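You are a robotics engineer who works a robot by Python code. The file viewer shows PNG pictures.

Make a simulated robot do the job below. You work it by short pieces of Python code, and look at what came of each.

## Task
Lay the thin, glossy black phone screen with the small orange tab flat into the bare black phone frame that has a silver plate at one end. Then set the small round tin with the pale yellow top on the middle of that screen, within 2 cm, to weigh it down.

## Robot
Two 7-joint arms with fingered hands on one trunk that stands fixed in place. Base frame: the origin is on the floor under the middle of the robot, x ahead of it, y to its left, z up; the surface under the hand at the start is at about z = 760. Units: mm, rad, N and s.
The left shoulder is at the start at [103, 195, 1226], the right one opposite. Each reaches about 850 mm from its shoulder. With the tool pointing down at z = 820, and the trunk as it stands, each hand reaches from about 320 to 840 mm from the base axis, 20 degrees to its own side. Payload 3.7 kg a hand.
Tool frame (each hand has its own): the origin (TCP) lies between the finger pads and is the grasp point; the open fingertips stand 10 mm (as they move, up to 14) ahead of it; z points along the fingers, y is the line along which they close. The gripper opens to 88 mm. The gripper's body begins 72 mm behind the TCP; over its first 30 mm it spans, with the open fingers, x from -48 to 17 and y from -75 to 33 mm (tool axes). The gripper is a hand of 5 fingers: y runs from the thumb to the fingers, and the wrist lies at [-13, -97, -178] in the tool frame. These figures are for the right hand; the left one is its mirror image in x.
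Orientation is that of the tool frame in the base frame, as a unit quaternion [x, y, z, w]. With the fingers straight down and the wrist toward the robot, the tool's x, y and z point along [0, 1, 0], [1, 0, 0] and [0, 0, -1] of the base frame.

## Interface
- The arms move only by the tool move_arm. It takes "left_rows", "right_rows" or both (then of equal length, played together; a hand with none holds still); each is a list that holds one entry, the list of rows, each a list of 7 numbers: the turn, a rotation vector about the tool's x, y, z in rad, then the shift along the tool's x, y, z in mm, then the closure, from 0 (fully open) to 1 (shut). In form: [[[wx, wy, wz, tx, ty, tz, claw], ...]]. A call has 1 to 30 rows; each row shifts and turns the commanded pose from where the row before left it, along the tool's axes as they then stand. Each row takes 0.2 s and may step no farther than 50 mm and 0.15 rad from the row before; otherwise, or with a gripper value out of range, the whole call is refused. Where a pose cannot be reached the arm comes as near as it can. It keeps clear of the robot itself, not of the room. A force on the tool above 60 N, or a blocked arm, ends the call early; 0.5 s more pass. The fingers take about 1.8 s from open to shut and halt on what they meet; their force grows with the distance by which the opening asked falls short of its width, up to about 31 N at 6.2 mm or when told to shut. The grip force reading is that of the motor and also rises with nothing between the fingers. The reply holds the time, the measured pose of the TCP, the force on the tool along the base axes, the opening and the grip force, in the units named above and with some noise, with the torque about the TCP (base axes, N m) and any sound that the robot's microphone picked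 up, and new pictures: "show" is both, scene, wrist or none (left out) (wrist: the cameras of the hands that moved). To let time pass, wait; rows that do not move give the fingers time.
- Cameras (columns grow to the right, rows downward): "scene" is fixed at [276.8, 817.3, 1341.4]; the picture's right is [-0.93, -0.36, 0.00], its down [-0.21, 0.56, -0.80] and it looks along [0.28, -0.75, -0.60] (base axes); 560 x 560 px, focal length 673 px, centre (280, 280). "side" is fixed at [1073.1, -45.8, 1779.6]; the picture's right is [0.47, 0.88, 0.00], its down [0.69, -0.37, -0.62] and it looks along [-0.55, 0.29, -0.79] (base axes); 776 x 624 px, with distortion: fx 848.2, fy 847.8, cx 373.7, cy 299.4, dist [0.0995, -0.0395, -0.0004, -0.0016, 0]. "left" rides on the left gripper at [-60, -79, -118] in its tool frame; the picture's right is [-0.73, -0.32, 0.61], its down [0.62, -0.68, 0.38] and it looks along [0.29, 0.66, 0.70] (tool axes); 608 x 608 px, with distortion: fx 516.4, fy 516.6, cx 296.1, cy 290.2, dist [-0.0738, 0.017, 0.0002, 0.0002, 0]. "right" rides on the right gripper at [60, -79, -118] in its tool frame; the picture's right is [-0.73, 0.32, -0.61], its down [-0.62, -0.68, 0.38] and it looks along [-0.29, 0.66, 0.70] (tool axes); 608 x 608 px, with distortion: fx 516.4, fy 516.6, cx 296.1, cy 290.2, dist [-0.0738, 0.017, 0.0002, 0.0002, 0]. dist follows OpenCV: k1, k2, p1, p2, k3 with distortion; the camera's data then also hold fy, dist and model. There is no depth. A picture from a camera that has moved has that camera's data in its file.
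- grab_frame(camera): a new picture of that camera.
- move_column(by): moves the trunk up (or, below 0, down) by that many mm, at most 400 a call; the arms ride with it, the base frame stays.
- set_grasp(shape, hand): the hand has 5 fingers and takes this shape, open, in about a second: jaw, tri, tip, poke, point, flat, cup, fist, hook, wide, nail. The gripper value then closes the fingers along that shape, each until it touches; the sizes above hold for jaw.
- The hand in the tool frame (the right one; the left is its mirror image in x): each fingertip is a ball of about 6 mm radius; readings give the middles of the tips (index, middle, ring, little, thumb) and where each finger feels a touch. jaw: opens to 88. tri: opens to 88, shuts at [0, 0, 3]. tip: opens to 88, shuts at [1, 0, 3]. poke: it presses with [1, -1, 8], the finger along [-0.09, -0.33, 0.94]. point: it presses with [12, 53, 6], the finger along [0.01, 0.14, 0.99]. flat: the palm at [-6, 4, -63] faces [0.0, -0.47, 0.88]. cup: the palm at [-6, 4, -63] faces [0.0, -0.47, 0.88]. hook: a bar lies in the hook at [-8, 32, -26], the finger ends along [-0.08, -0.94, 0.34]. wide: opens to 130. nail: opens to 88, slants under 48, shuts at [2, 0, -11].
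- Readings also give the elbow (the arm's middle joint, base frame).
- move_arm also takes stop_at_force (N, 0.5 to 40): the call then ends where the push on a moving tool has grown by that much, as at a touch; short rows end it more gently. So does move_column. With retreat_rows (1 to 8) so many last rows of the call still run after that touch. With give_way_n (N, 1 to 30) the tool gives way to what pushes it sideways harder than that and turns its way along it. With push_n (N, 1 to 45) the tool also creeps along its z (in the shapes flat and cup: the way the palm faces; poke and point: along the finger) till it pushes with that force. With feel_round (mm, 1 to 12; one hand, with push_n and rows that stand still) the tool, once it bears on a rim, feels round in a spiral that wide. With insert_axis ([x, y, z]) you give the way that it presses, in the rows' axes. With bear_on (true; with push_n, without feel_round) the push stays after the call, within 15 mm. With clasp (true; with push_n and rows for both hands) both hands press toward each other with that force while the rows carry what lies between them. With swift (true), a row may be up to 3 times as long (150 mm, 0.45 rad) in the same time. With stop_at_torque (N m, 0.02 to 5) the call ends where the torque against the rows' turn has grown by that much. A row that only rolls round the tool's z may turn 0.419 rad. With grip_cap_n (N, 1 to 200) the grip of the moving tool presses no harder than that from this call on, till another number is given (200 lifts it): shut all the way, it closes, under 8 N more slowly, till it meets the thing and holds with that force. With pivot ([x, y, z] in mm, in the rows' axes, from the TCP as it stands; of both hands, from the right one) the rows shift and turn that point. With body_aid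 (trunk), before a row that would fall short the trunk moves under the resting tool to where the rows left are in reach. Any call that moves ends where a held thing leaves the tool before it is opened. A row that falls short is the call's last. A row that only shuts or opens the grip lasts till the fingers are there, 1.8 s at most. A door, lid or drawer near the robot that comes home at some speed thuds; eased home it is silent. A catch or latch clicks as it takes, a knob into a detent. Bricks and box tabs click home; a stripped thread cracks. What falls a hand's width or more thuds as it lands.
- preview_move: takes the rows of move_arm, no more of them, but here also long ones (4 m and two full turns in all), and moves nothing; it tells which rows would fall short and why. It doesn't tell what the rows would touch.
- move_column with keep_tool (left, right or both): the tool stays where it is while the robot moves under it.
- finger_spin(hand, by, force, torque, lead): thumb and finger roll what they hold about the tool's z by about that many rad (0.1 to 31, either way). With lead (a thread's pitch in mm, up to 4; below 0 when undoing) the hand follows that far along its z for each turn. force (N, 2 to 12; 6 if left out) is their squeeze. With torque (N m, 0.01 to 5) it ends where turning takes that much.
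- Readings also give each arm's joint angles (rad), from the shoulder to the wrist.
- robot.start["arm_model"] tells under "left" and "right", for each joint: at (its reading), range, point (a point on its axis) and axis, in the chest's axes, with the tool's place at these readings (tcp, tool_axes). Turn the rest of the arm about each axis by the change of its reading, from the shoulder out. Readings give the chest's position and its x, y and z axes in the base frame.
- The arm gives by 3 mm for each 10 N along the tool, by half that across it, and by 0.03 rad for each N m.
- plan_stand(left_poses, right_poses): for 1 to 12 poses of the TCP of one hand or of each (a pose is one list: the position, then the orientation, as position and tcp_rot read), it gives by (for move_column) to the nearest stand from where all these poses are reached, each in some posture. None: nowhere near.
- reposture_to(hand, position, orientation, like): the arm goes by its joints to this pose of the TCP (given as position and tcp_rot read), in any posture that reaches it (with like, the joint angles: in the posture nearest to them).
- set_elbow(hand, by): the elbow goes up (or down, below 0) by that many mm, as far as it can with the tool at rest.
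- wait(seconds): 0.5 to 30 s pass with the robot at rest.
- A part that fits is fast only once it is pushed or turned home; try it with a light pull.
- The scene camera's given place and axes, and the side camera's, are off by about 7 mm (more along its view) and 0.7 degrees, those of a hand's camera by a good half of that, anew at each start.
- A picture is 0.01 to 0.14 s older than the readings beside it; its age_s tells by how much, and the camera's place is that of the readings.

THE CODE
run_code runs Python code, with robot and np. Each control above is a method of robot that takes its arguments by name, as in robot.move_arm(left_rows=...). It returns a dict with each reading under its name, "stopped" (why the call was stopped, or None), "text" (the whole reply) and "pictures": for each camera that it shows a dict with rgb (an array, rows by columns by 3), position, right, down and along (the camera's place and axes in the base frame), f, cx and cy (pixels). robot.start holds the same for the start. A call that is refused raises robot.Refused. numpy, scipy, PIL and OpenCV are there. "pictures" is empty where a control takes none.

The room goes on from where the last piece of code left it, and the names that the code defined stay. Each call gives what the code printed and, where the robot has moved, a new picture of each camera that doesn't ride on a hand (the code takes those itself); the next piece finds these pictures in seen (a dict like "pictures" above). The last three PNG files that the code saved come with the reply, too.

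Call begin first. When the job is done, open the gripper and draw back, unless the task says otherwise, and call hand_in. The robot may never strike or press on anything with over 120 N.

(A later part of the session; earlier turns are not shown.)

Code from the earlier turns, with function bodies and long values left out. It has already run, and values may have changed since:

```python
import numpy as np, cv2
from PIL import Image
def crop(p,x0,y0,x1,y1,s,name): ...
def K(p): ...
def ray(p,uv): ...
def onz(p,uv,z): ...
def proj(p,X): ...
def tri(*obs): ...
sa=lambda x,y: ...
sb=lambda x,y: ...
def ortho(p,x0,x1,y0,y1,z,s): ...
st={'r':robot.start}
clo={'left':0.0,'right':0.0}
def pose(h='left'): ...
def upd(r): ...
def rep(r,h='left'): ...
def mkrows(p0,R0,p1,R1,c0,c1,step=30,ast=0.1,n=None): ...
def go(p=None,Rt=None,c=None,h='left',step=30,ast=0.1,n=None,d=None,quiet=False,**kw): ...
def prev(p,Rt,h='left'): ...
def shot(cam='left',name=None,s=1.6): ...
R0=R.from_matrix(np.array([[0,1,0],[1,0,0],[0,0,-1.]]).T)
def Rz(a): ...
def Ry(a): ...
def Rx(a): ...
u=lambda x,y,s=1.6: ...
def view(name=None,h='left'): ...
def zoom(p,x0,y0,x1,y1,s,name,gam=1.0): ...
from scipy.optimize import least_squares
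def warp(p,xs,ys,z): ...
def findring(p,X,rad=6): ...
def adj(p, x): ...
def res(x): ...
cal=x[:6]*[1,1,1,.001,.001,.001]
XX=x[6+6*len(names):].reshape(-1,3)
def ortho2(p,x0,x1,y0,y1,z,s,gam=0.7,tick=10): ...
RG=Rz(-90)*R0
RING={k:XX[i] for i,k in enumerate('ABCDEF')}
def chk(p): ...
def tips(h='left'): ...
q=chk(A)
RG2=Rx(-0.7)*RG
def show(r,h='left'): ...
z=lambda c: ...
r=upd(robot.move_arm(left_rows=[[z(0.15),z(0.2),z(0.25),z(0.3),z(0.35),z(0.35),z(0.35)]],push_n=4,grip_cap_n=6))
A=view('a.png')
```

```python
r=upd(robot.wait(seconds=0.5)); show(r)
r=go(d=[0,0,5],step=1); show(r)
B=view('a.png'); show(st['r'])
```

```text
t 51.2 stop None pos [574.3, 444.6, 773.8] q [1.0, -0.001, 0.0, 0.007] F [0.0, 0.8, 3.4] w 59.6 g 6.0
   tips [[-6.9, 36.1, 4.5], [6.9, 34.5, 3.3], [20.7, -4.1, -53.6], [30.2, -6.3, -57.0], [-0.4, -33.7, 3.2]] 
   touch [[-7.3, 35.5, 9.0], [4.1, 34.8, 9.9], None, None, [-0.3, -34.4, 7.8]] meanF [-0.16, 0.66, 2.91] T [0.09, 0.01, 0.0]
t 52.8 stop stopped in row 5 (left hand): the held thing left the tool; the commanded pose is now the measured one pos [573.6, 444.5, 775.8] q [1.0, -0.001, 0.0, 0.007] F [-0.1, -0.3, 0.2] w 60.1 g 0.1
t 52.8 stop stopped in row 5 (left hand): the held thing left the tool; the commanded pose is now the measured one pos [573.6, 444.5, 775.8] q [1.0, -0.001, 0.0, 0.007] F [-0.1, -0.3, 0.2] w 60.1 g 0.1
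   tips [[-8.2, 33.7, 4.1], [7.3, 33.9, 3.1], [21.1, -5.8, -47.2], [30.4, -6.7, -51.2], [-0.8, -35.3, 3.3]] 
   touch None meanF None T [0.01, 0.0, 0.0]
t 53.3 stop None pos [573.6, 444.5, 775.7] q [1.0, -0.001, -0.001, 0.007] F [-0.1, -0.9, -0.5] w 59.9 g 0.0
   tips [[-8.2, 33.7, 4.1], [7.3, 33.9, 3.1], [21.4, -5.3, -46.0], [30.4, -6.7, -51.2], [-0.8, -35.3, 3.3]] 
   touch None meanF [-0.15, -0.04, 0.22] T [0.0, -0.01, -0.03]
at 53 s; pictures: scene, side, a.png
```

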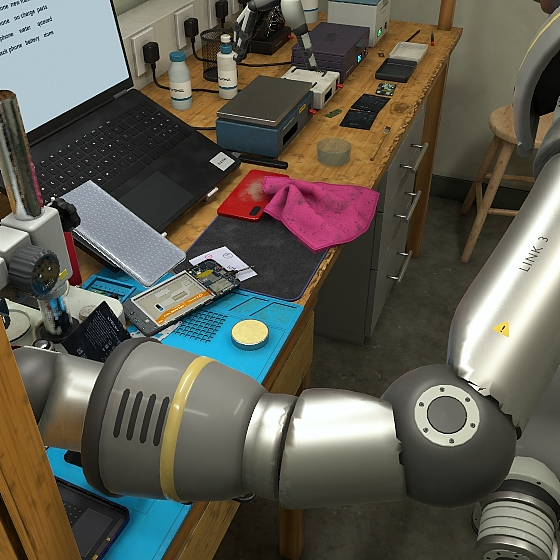

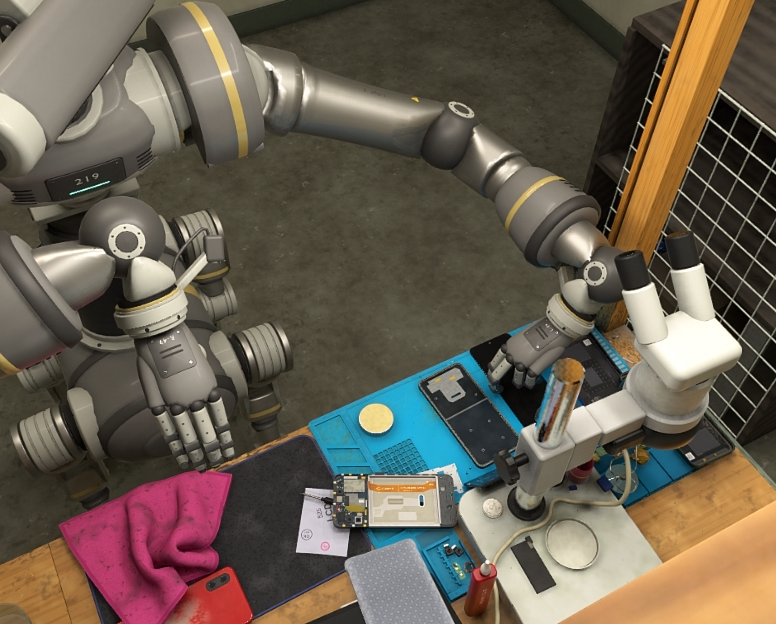

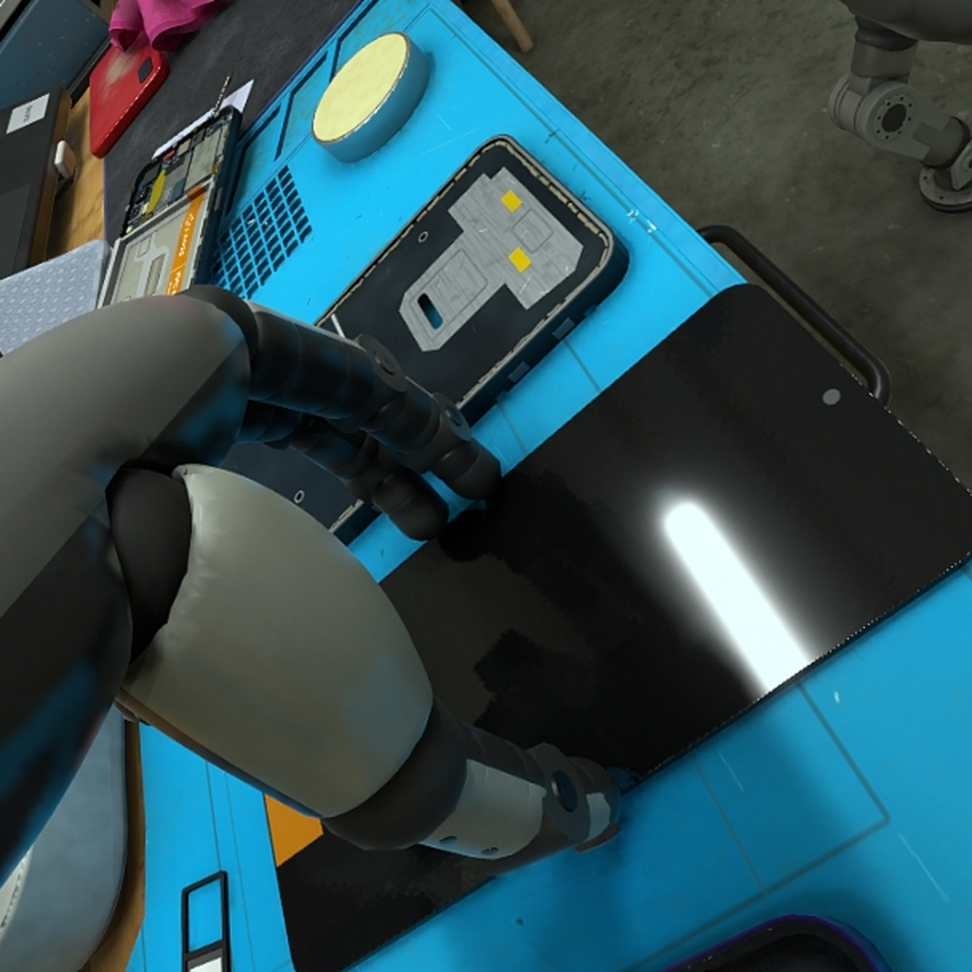

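```python
r=go([585,445,782],RG,step=4,c=0.35)
r=go(c=0.5,n=3); show(r)
r=go(d=[0,0,-9],step=1,stop_at_force=2); show(r)
r=upd(robot.move_arm(left_rows=[[z(0.5)]*3],push_n=4)); show(r)
A=view(); 
r=upd(robot.move_arm(left_rows=[[[-2,0,0][:0]+[0,0,0,-2,0,0,0.5]]*6],push_n=4)); show(r)
B=view('a.png'); show(st['r'])
Image.fromarray(np.hstack([ortho2(adj(p,cal),440,670,380,500,767,4) for p in (A,B)])).save('b.png')
```

```text
t 54.4 stop None pos [585.9, 444.0, 780.9] q [1.0, 0.0, 0.001, 0.002] F [0.6, 0.0, -0.5] w 59.9 g 0.0
t 56.5 stop None pos [585.7, 444.1, 780.9] q [1.0, 0.0, 0.002, 0.002] F [-0.1, -0.2, -0.7] w 44.1 g 0.1
t 56.5 stop None pos [585.7, 444.1, 780.9] q [1.0, 0.0, 0.002, 0.002] F [-0.1, -0.2, -0.7] w 44.1 g 0.1
   tips [[-7.7, 28.0, 3.5], [7.1, 28.4, 2.6], [21.3, -6.6, -47.6], [31.6, -7.6, -51.9], [-0.2, -29.3, 2.0]] 
   touch None meanF [0.03, -0.04, 0.05] T [0.05, 0.0, 0.0]
t 58.8 stop stopped in row 9 (left hand): the force on the tool changed by as much as was asked; the commanded pose now lies on the row's line, as far along as the tool got pos [584.5, 443.8, 774.5] q [1.0, 0.0, 0.002, 0.002] F [-0.6, -0.4, 0.4] w 44.1 g 0.1
t 58.8 stop stopped in row 9 (left hand): the force on the tool changed by as much as was asked; the commanded pose now lies on the row's line, as far along as the tool got pos [584.5, 443.8, 774.5] q [1.0, 0.0, 0.002, 0.002] F [-0.6, -0.4, 0.4] w 44.1 g 0.1
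   tips [[-7.7, 28.0, 3.5], [7.1, 28.4, 2.6], [21.3, -6.6, -47.6], [31.6, -7.6, -51.9], [-0.2, -29.3, 2.0]] 
   touch None meanF None T [-0.02, 0.04, 0.01]
t 59.7 stop None pos [584.6, 443.8, 774.3] q [1.0, 0.001, 0.002, 0.003] F [-0.7, 0.1, 4.3] w 44.4 g 0.0
   tips [[-7.7, 28.0, 3.5], [7.1, 28.4, 2.6], [21.3, -6.6, -47.6], [31.6, -7.6, -51.9], [-0.2, -29.3, 2.0]] 
   touch [[-10.7, 29.3, 9.8], [11.1, 27.4, 10.1], None, None, [-2.4, -31.8, 8.5]] meanF [0.11, 0.23, 3.72] T [-0.05, -0.01, 0.02]
t 61.9 stop None pos [573.1, 444.9, 775.0] q [1.0, 0.0, 0.002, 0.004] F [-0.4, 0.3, 3.3] w 44.7 g 0.1
   tips [[-7.7, 28.3, 3.1], [6.9, 28.2, 3.5], [21.3, -6.6, -47.6], [31.6, -7.6, -51.9], [-0.9, -28.5, 2.1]] 
   touch [None, [8.8, 27.4, 9.9], None, None, [-4.1, -31.7, 8.7]] meanF None T [0.04, -0.01, 0.03]
t 62.4 stop None pos [573.6, 443.9, 774.7] q [1.0, 0.0, 0.003, 0.002] F [-0.8, -0.1, 3.6] w 44.3 g 0.1
   tips [[-7.0, 28.0, 3.3], [6.5, 27.9, 4.1], [21.3, -6.6, -47.6], [31.6, -7.6, -51.9], [-0.4, -29.7, 3.0]] 
   touch [None, [8.0, 26.9, 9.6], None, None, [-3.7, -31.9, 9.9]] meanF [-0.3, -0.24, 4.45] T [0.0, 0.03, 0.01]
at 62 s; pictures: scene, side, a.png, b.png
```

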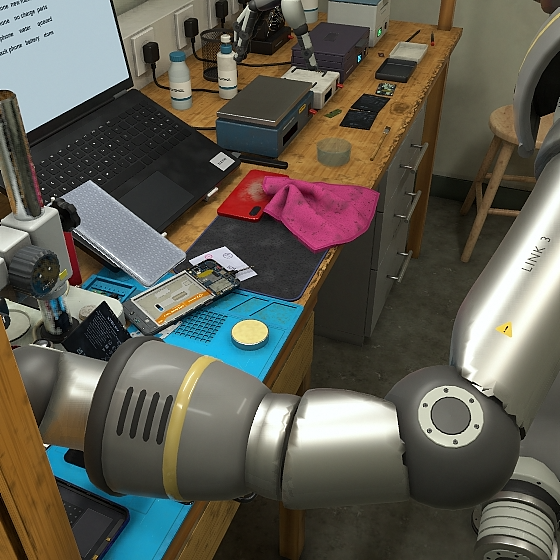

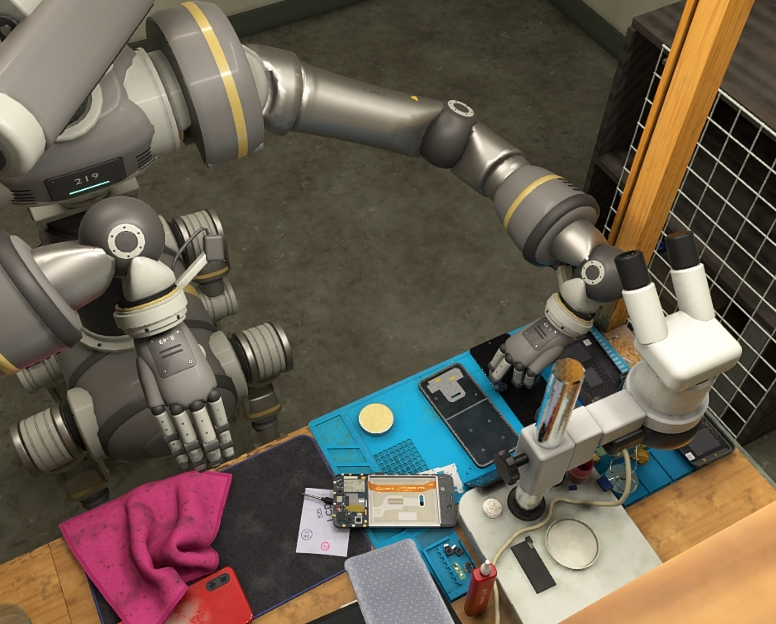

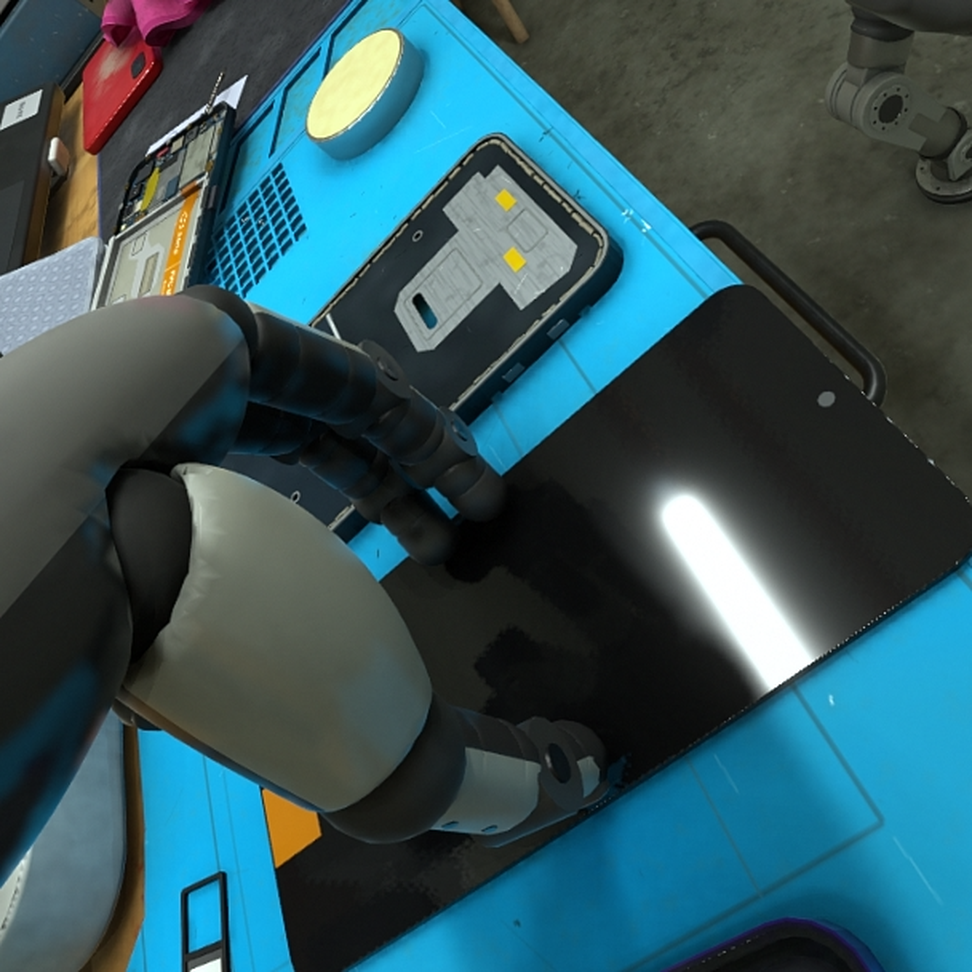

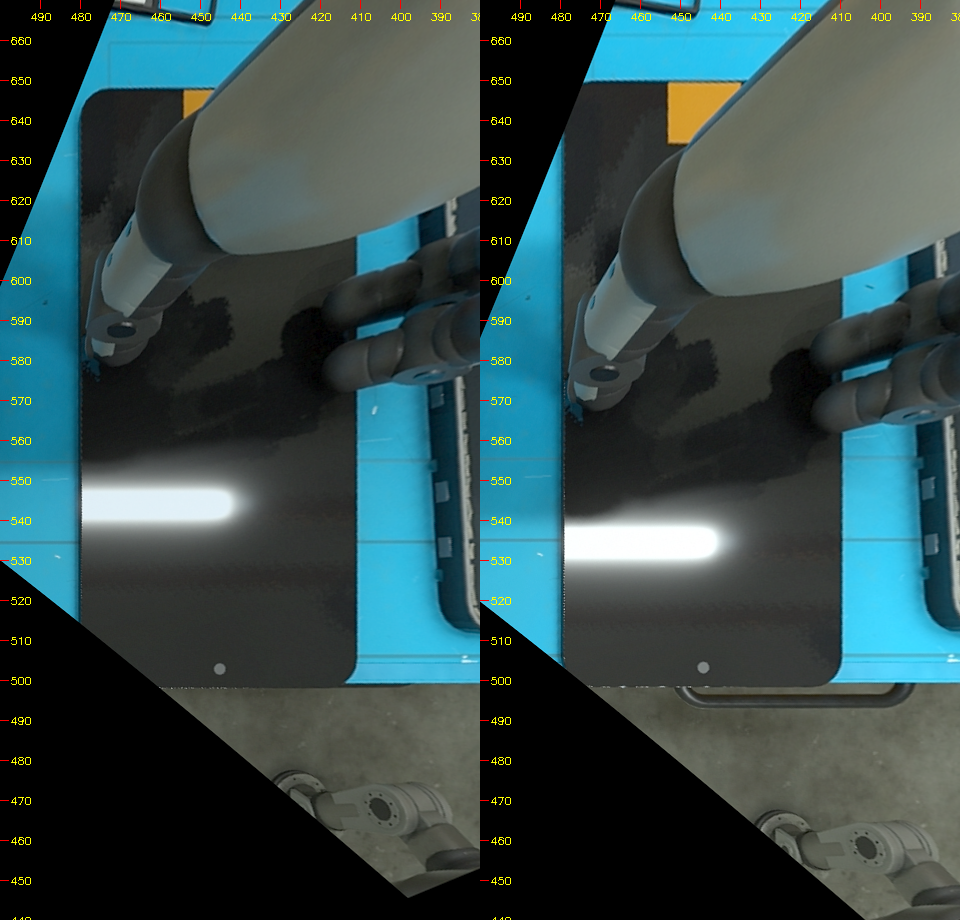

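```python
for thr in (1.5,2.5,3.5):
    r=upd(robot.move_arm(left_rows=[[[0,0,0,-2,0,0,0.5]]*4],push_n=4,stop_at_force=thr)); rep(r)
B=view()
r=go(d=[0,0,25],step=8)
r=go([560,420,815],Rz(-45)*R0,c=0.3,stop_at_force=8)
RP=Ry(5)*R0
r=go([585,440,810],RP,stop_at_force=8); show(r)
A=view('a.png');q=chk(A)
Image.fromarray(np.hstack([ortho2(adj(p,cal),470,720,380,500,766,4) for p in (B,A)])).save('b.png')
```

```text
t 63.5 stop stopped in row 4 (left hand): the force on the tool changed by as much as was asked; the commanded pose now lies on the row's line, as far along as the tool got pos [568.7, 445.1, 775.8] q [1.0, 0.0, 0.002, 0.001] F [0.2, -0.2, 0.5] w 43.9 g 0.1
t 64.5 stop stopped in row 3 (left hand): the force on the tool changed by as much as was asked; the commanded pose now lies on the row's line, as far along as the tool got pos [568.9, 444.8, 774.7] q [1.0, 0.0, 0.002, 0.001] F [-0.7, -0.2, 1.4] w 44.4 g 0.1
t 65.5 stop stopped in row 3 (left hand): the force on the tool changed by as much as was asked; the commanded pose now lies on the row's line, as far along as the tool got pos [566.4, 444.2, 775.4] q [1.0, 0.0, 0.002, 0.001] F [-1.2, -0.3, -0.2] w 43.8 g 0.0
t 67.3 stop None pos [567.3, 443.3, 800.3] q [1.0, 0.0, 0.002, 0.001] F [-0.2, 0.6, 0.6] w 43.7 g 0.1
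t 69.4 stop None pos [560.8, 421.9, 815.1] q [0.924, 0.382, 0.0, 0.0] F [0.2, -0.9, -0.1] w 61.3 g 0.1
t 71.4 stop None pos [585.4, 439.9, 810.3] q [0.706, 0.707, -0.031, -0.028] F [-0.4, 0.4, 0.0] w 61.3 g 0.0
t 71.4 stop None pos [585.4, 439.9, 810.3] q [0.706, 0.707, -0.031, -0.028] F [-0.4, 0.4, 0.0] w 61.3 g 0.0
   tips [[-6.8, 36.5, 3.5], [7.7, 35.8, 3.3], [21.3, -6.6, -47.6], [31.6, -7.6, -51.9], [-0.5, -36.7, 2.6]] 
   touch None meanF None T [0.03, 0.04, 0.0]
A 0.66 [-1.1 -1. ] | B 0.67 [-1.  -1.1] | C 0.64 [-1. -1.] | D 0.66 [-1.  -1.1] | F 0.62 [-0.9 -1.1] |
at 72 s; pictures: scene, side, a.png, b.png
```

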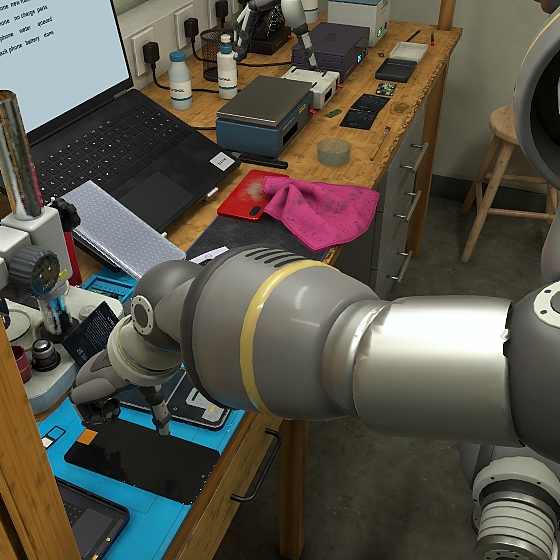

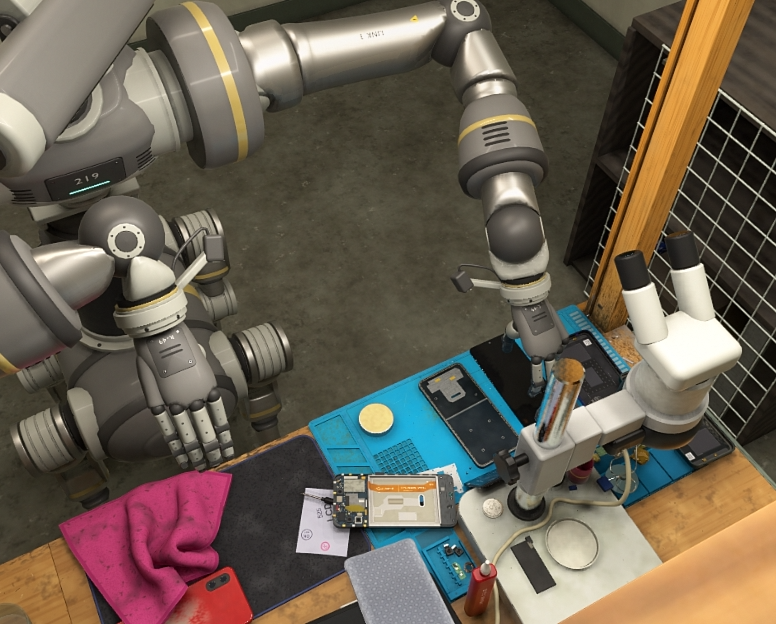

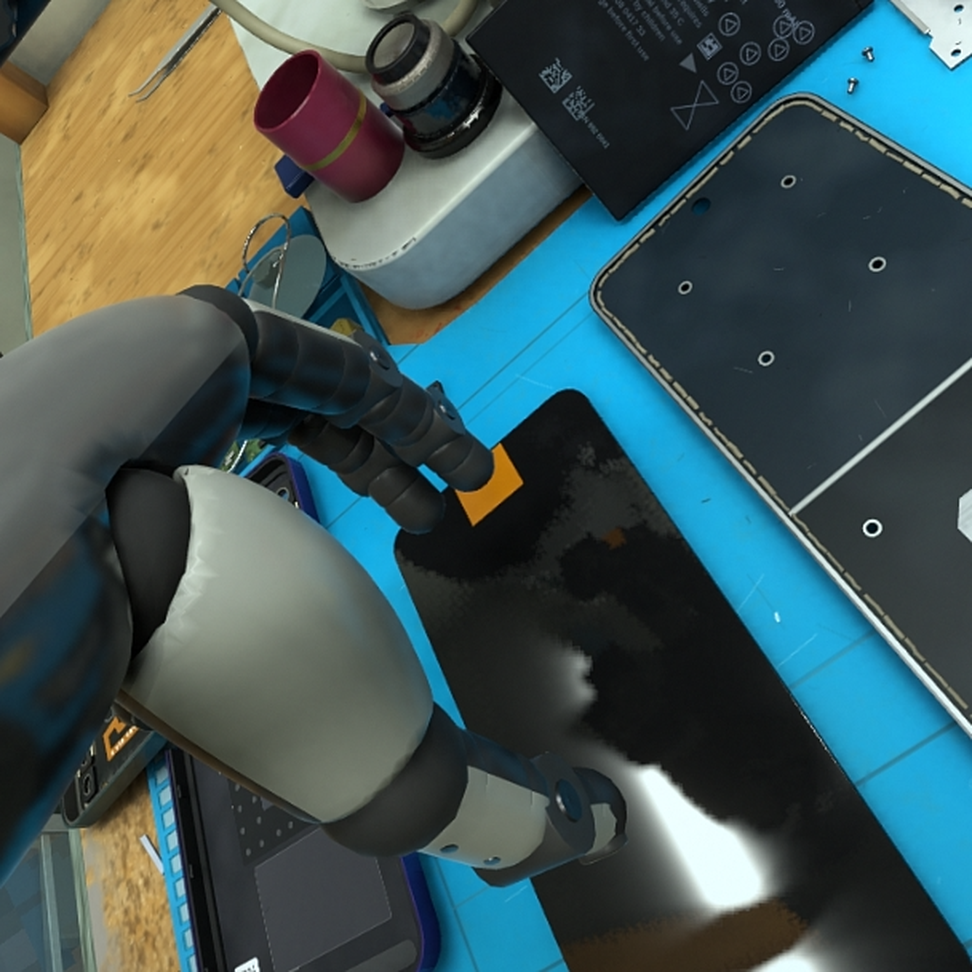

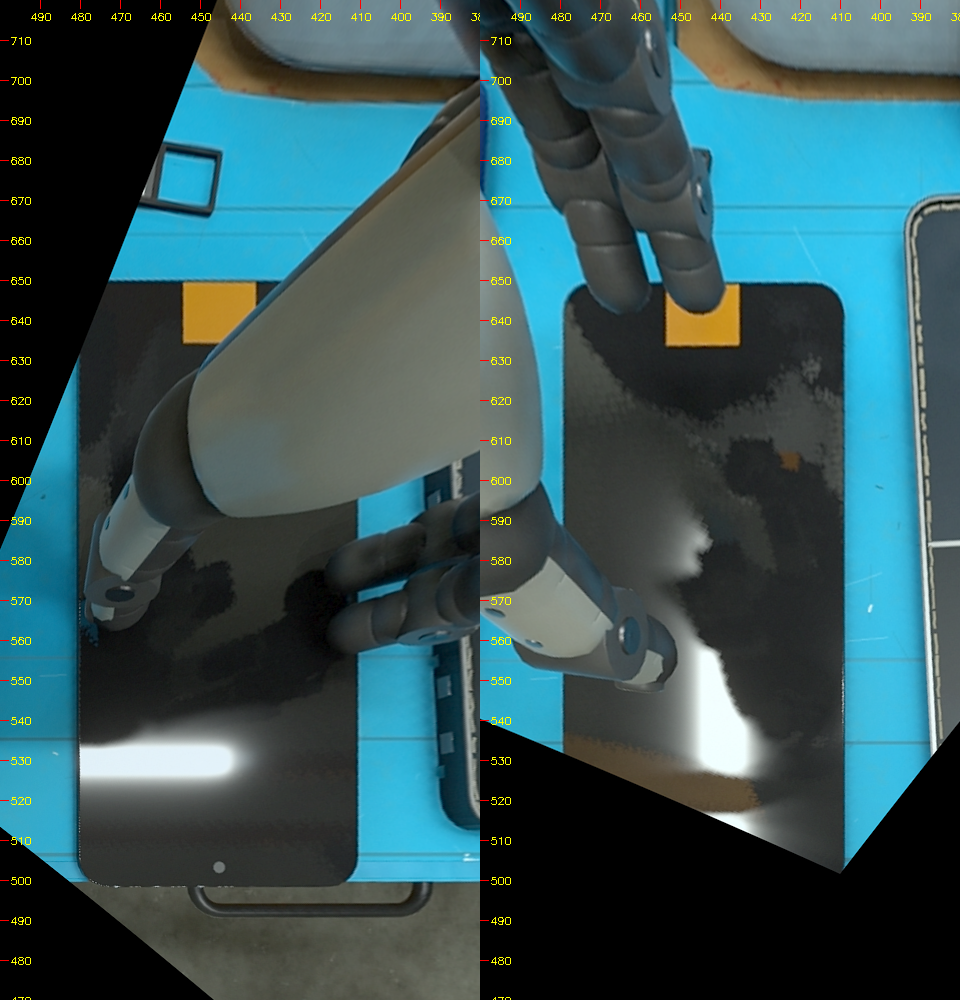

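```python
r=go([621.5,445,792],RP,step=10,stop_at_force=5)
r=go([621.5,445,783],RP,step=3,stop_at_force=4); print(tips()[[0,1,4]])
A=view('a.png');q=chk(A)
Image.fromarray(ortho2(q,560,720,380,500,766,6)).save('b.png')
```

```text
t 73.9 stop None pos [621.2, 444.6, 790.9] q [0.707, 0.706, -0.031, -0.029] F [-0.9, 0.5, -0.5] w 61.3 g 0.1
t 74.8 stop None pos [619.4, 445.1, 782.7] q [0.707, 0.706, -0.031, -0.029] F [0.0, 0.9, -0.5] w 61.3 g 0.0
[[655.5 438.2 776.1]
 [654.8 452.7 776.4]
 [582.6 444.6 783.2]]
B 0.62 [-1.2  1.1] | D 0.61 [-1.  1.] |
at 75 s; pictures: scene, side, a.png, b.png
```

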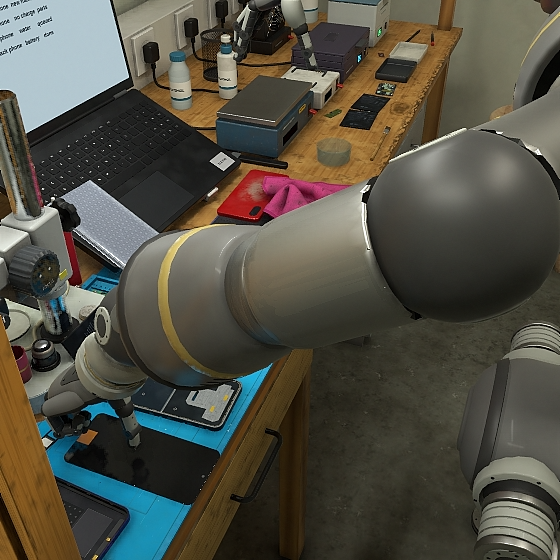

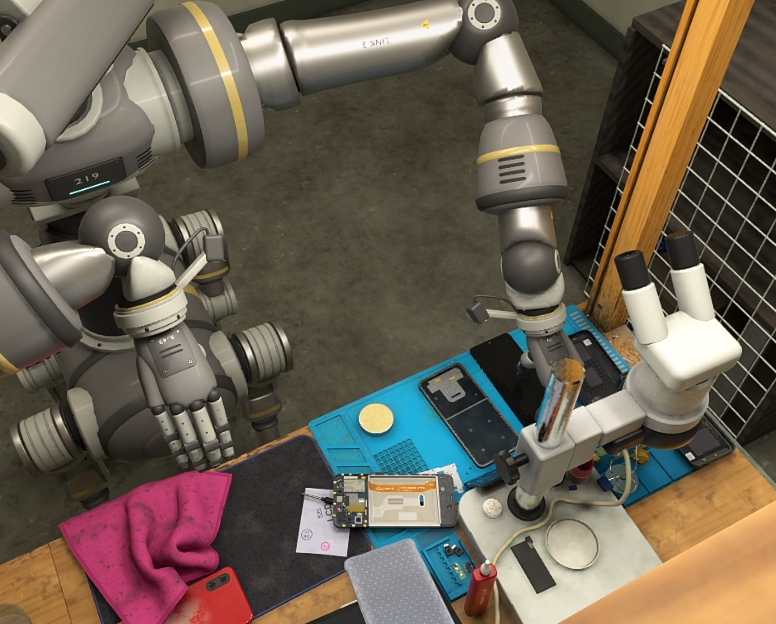

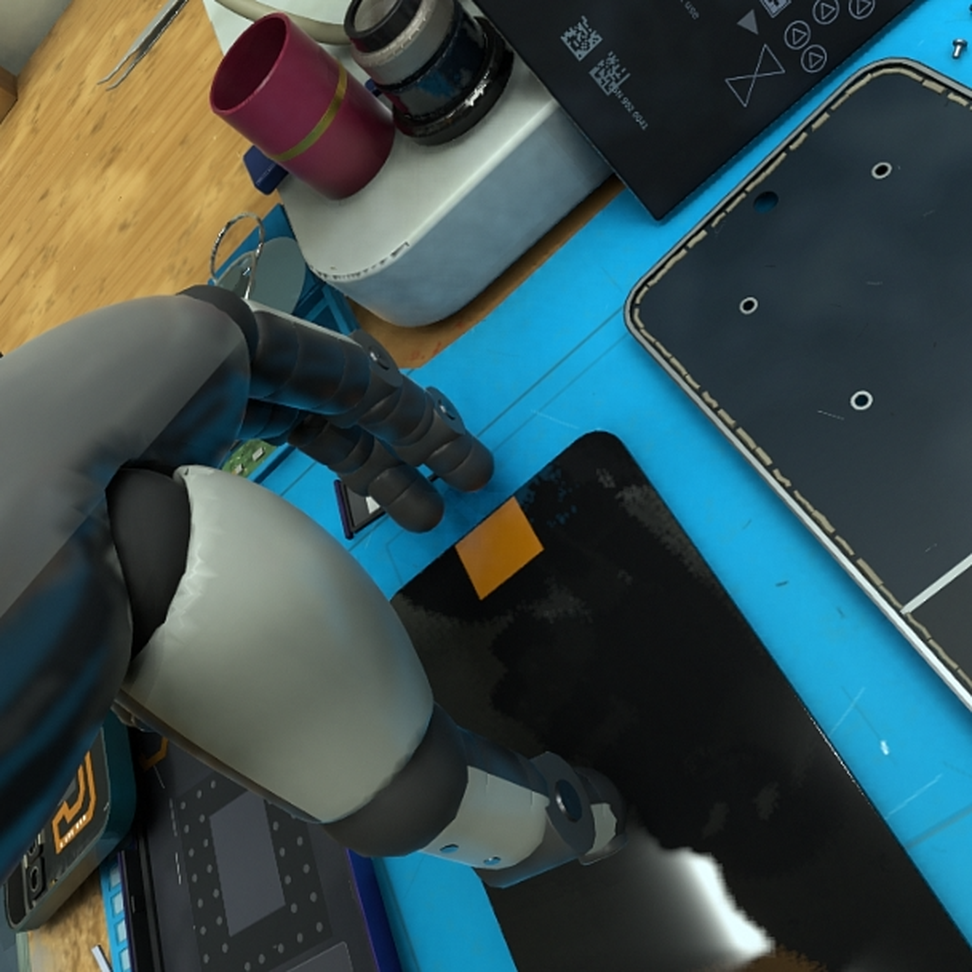

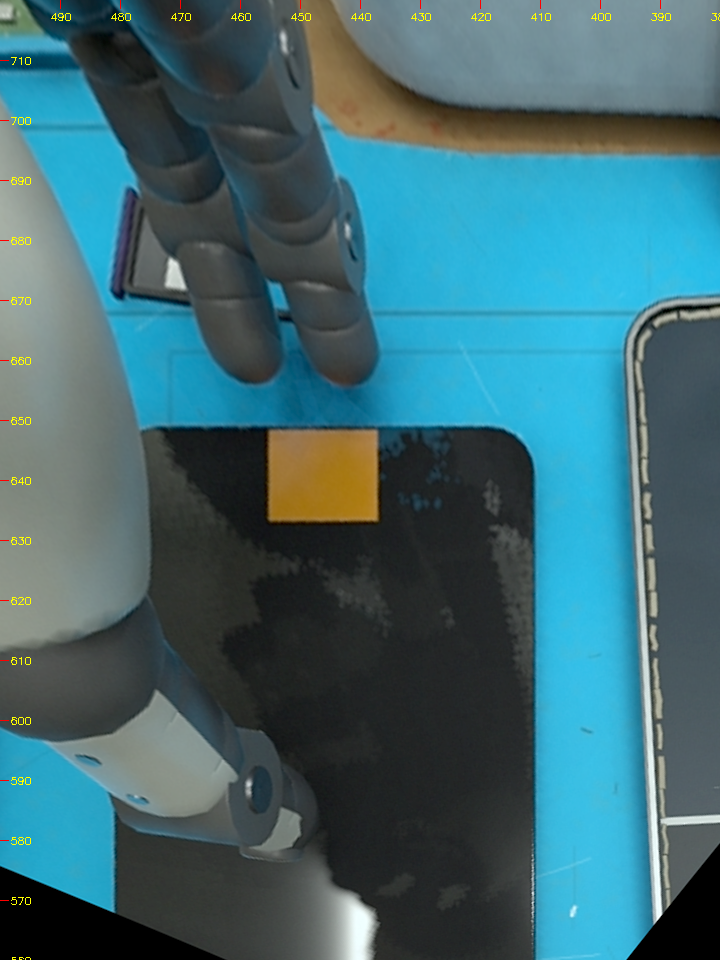

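```python
r=go(d=[1.5,0,-3],step=2,stop_at_force=3)
r=go(d=[0,0,-7],step=1,stop_at_force=2); show(r); print(tips()[[0,1,4]])
def slide(d,n,h='left',c=None,**kw):
    p0,Rr=pose(h);t=Rr.inv().apply(np.array(d,float)/n);c=clo[h] if c is None else c
    r=upd(robot.move_arm(**{h+'_rows':[[[0,0,0,*map(float,t),c]]*n]},**kw));clo[h]=c;return r
r=slide([-16,0,0],8,push_n=1.5); show(r)
A=view('a.png');q=chk(A)
Image.fromarray(ortho2(q,540,700,380,500,766,6)).save('b.png')
```

```text
t 76.1 stop None pos [621.7, 444.8, 780.8] q [0.707, 0.706, -0.029, -0.033] F [0.3, -1.5, 1.0] w 61.3 g 0.1
t 78.1 stop stopped in row 7 (left hand): the force on the tool changed by as much as was asked; the commanded pose now lies on the row's line, as far along as the tool got pos [622.8, 443.8, 775.2] q [0.707, 0.706, -0.029, -0.032] F [-0.8, 0.6, 1.2] w 61.5 g 0.0
t 78.1 stop stopped in row 7 (left hand): the force on the tool changed by as much as was asked; the commanded pose now lies on the row's line, as far along as the tool got pos [622.8, 443.8, 775.2] q [0.707, 0.706, -0.029, -0.032] F [-0.8, 0.6, 1.2] w 61.5 g 0.0
   tips [[-6.8, 36.5, 3.5], [7.7, 35.8, 3.3], [21.3, -6.6, -47.6], [31.6, -7.6, -51.9], [-0.5, -36.7, 2.6]] 
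   touch [None, [8.8, 36.9, 10.4], None, None, None] meanF None T [0.02, -0.04, 0.01]
[[658.9 437.  768.5]
 [658.2 451.5 768.9]
 [586.  443.4 775.8]]
t 80.2 stop None pos [605.7, 445.2, 776.3] q [0.706, 0.706, -0.032, -0.032] F [0.3, 0.1, -0.6] w 60.8 g 0.1
   tips [[-6.8, 36.5, 3.5], [6.8, 36.8, 3.0], [21.3, -6.6, -47.6], [31.6, -7.6, -51.9], [-0.5, -36.7, 2.6]] 
   touch None meanF None T [0.01, -0.02, -0.01]
A 0.61 [0.  0.5] | B 0.63 [0.  0.4] | C 0.61 [0.  0.6] | D 0.61 [0.1 0.4] | F 0.62 [0.4 0.4] |
at 81 s; pictures: scene, side, a.png, b.png
```

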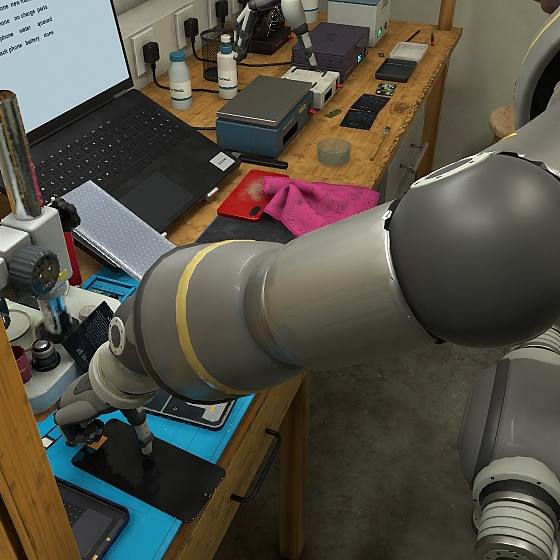

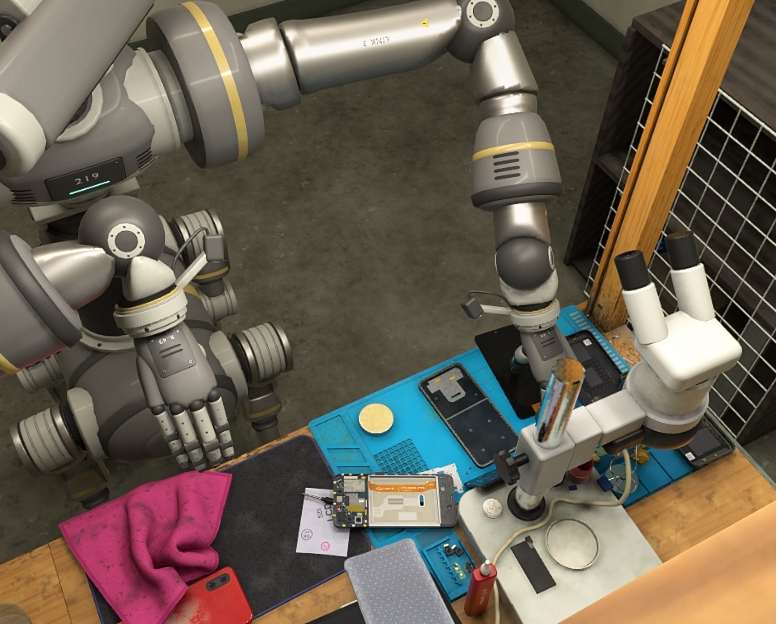

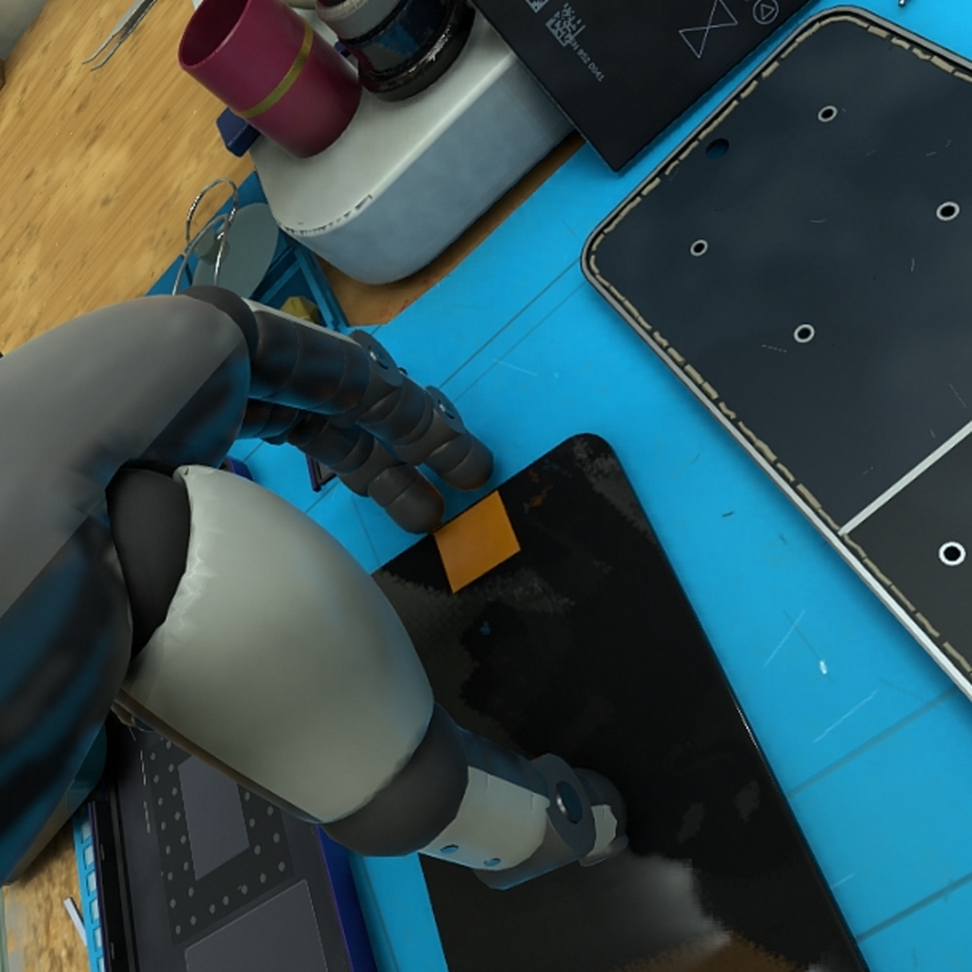

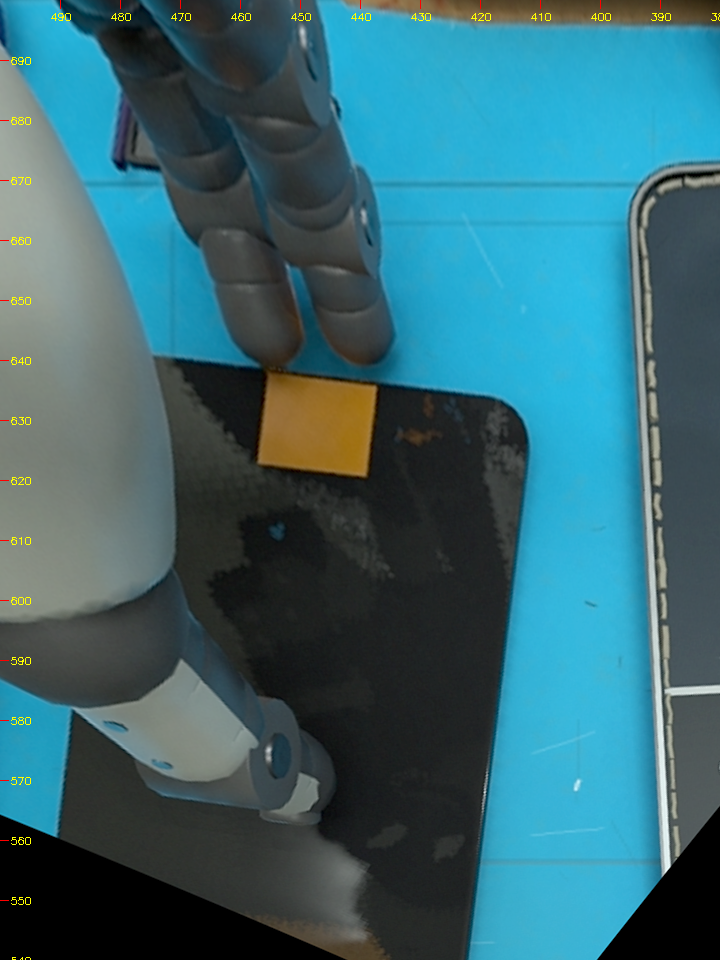

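```python
SL,SW=151.5,69.8
def outline(c,th,L=SL,W=SW,zz=767,n=24,m=9):
    P=[];N=[]
    for s in np.linspace(-L/2+m,L/2-m,n):
        for g in(-1,1):P.append([s,g*W/2]);N.append([0,g])
    for s in np.linspace(-W/2+m,W/2-m,n//2):
        for g in(-1,1):P.append([g*L/2,s]);N.append([g,0])
    a=np.radians(th);M=np.array([[np.cos(a),-np.sin(a)],[np.sin(a),np.cos(a)]])
    return np.array(P)@M.T+c,np.array(N)@M.T
def drawrect(im,x1,y1,s,c,th,L=SL,W=SW,col=(255,0,0)):
    P,_=outline(c,th,L,W)
    for x,y in P: cv2.circle(im,(int(round((y1-y)*s)),int(round((x1-x)*s))),1,col,-1)
    return im
def fitscreen(q,c,th,zz=767,rng=5):
    B_=q['rgb'][...,2].astype(np.float32);x=np.array([*c,th],float)
    for rg in (rng,2.5,1.5):
        P,N=outline(x[:2],x[2]);t=np.arange(-rg,rg+.01,.1);E=[];ok=[]
        for i,(p_,n_) in enumerate(zip(P,N)):
            W=np.c_[p_+np.outer(t,n_),np.full(len(t),zz)];uv=proj(q,W).astype(np.float32)
            if uv.min()<2 or uv.max()>605: continue
            v=cv2.remap(B_,uv[None,:,0],uv[None,:,1],cv2.INTER_LINEAR)[0]
            if v[-3:].mean()>110 and v[:3].mean()<75:
                j=np.argmax(v>(v[-3:].mean()+v[:3].mean())/2);E.append(p_+t[j]*n_);ok.append(i)
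        E=np.array(E)
        f=lambda x:np.r_[((E-outline(x[:2],x[2])[0][ok])*outline(x[:2],x[2])[1][ok]).sum(1),(x-x0)*.01]
        x0=x.copy();s_=least_squares(f,x,loss='cauchy',f_scale=.4);x=s_.x
    return x,len(ok),np.median(np.abs(s_.fun))
sp=fitscreen(q,[563,455],-6.5);print(sp)
r=go(d=[5,0,3],n=2)
r=go(d=[0,17,0],step=6)
r=go(d=[0,0,-6],step=1,stop_at_force=2); print(tips()[[0,1,4]])
r=slide([-14,0,0],7,push_n=1.5); show(r)
A=view('a.png');q=chk(A)
sp=fitscreen(q,[553,455],-4,rng=7);print(sp)
Image.fromarray(drawrect(ortho2(q,520,680,380,520,767,6),680,520,6,sp[0][:2],sp[0][2])).save('b.png')
```

```text
(array([561.4, 454.3,  -7. ]), 27, np.float64(0.019900772537154457))
t 81.4 stop None pos [610.9, 444.7, 778.3] q [0.706, 0.706, -0.032, -0.032] F [-0.1, -0.2, 0.4] w 61.3 g 0.0
t 82.5 stop None pos [611.2, 461.2, 780.4] q [0.706, 0.706, -0.032, -0.032] F [-0.1, 0.8, 0.4] w 61.3 g 0.0
t 84.2 stop stopped in row 6 (left hand): the force on the tool changed by as much as was asked; the commanded pose now lies on the row's line, as far along as the tool got pos [610.9, 462.2, 776.2] q [0.706, 0.706, -0.031, -0.032] F [-0.5, 0.4, 2.6] w 61.3 g 0.0
[[646.9 455.4 769.5]
 [647.3 469.  769.9]
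 [574.1 461.7 776.9]]
t 85.9 stop None pos [598.8, 461.1, 776.2] q [0.707, 0.706, -0.03, -0.032] F [2.2, -0.4, 1.5] w 61.7 g 0.1
   tips [[-6.8, 36.5, 3.5], [7.3, 36.9, 3.2], [21.3, -6.6, -47.6], [31.6, -7.6, -51.9], [-0.5, -36.7, 2.6]] 
   touch [None, [7.9, 36.7, 8.3], None, None, None] meanF None T [0.03, -0.11, 0.03]
A 0.61 [-0.5  2. ] | B 0.61 [-0.5  1.8] | D 0.62 [-0.2  1.6] | 
(array([554.2, 454.6,  -6.2]), 29, np.float64(0.05205256637602417))
at 86 s; pictures: scene, side, a.png, b.png
```

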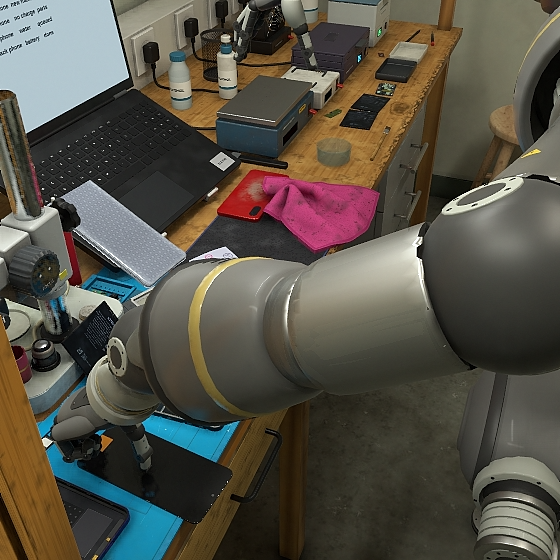

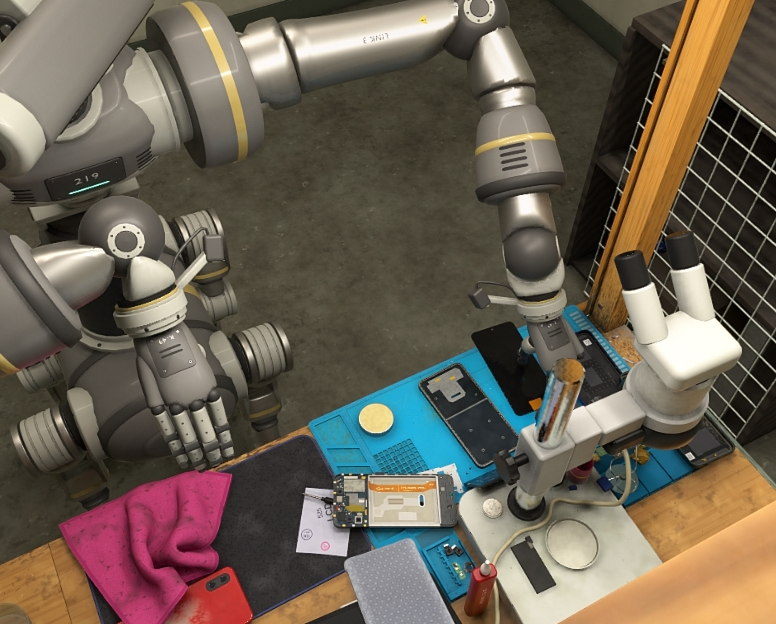

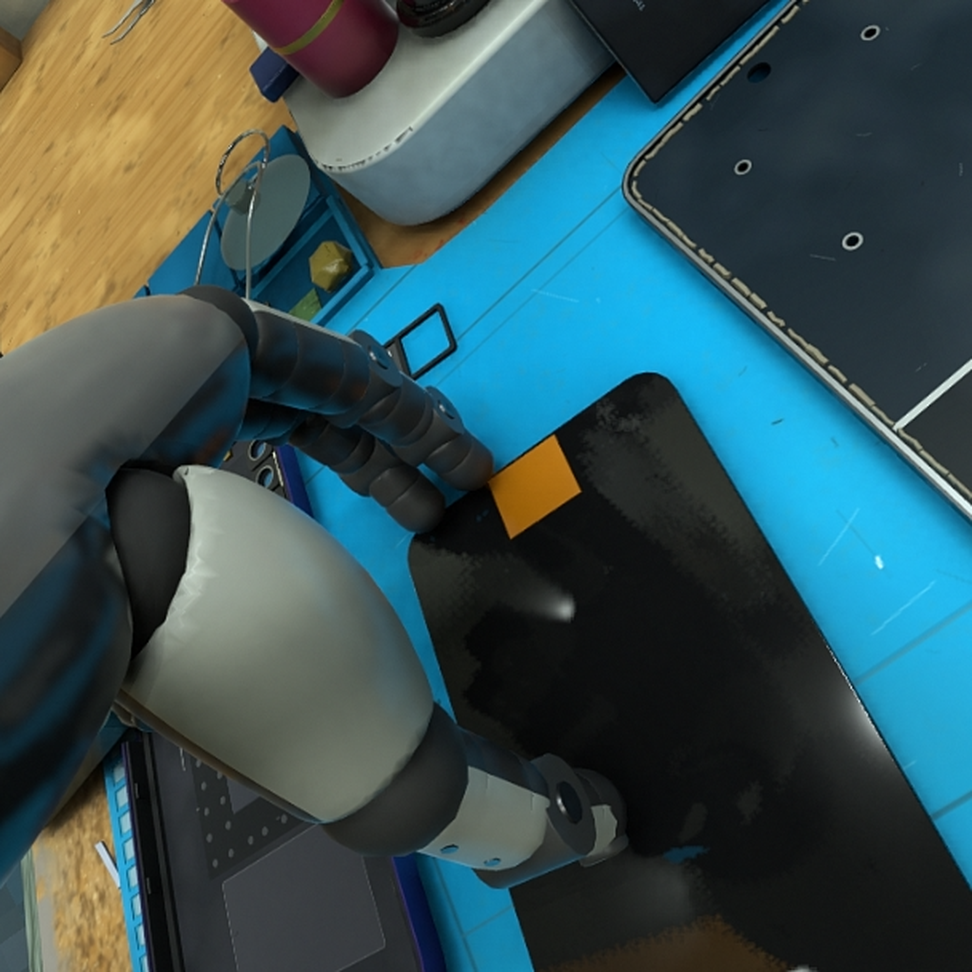

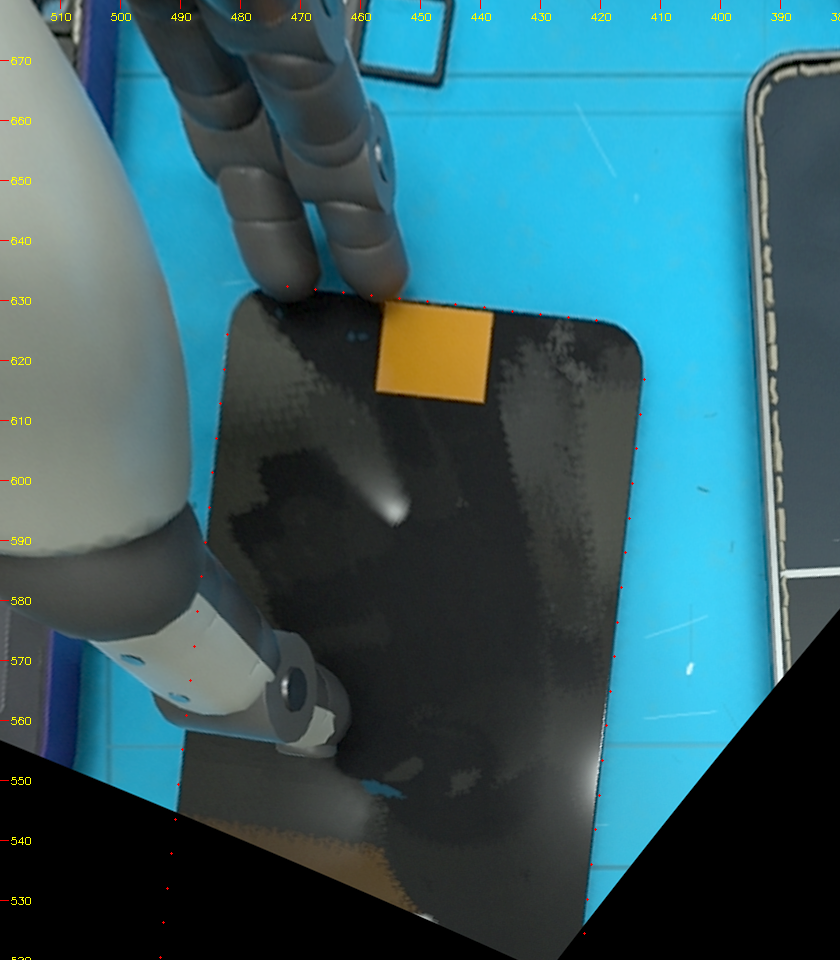

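```python
r=slide([-14,0,0],7,push_n=1.5); show(r)
A=view('a.png');q=chk(A)
sp=fitscreen(q,[541,453],-4,rng=7);print(sp)
Image.fromarray(drawrect(ortho2(q,500,660,380,520,767,6),660,520,6,sp[0][:2],sp[0][2])).save('b.png')
```

```text
t 88.3 stop None pos [584.9, 461.9, 775.8] q [0.706, 0.706, -0.031, -0.033] F [1.5, 0.9, 2.6] w 61.7 g 0.1
   tips [[-6.8, 36.5, 3.5], [6.5, 36.5, 2.9], [21.3, -6.6, -47.6], [31.6, -7.6, -51.9], [-0.5, -36.7, 2.6]] 
   touch [[-7.5, 37.2, 8.6], [8.2, 37.2, 9.4], None, None, None] meanF None T [0.0, -0.08, 0.0]
A 0.62 [-0.9  0.9] | B 0.66 [-0.9  0.6] | C 0.62 [-0.6  0.8] | D 0.61 [-0.8  0.6] | F 0.61 [-0.4  0.5] | 
(array([541.1, 450.8,  -3. ]), 27, np.float64(0.0020921293513471518))
at 89 s; pictures: scene, side, a.png, b.png
```

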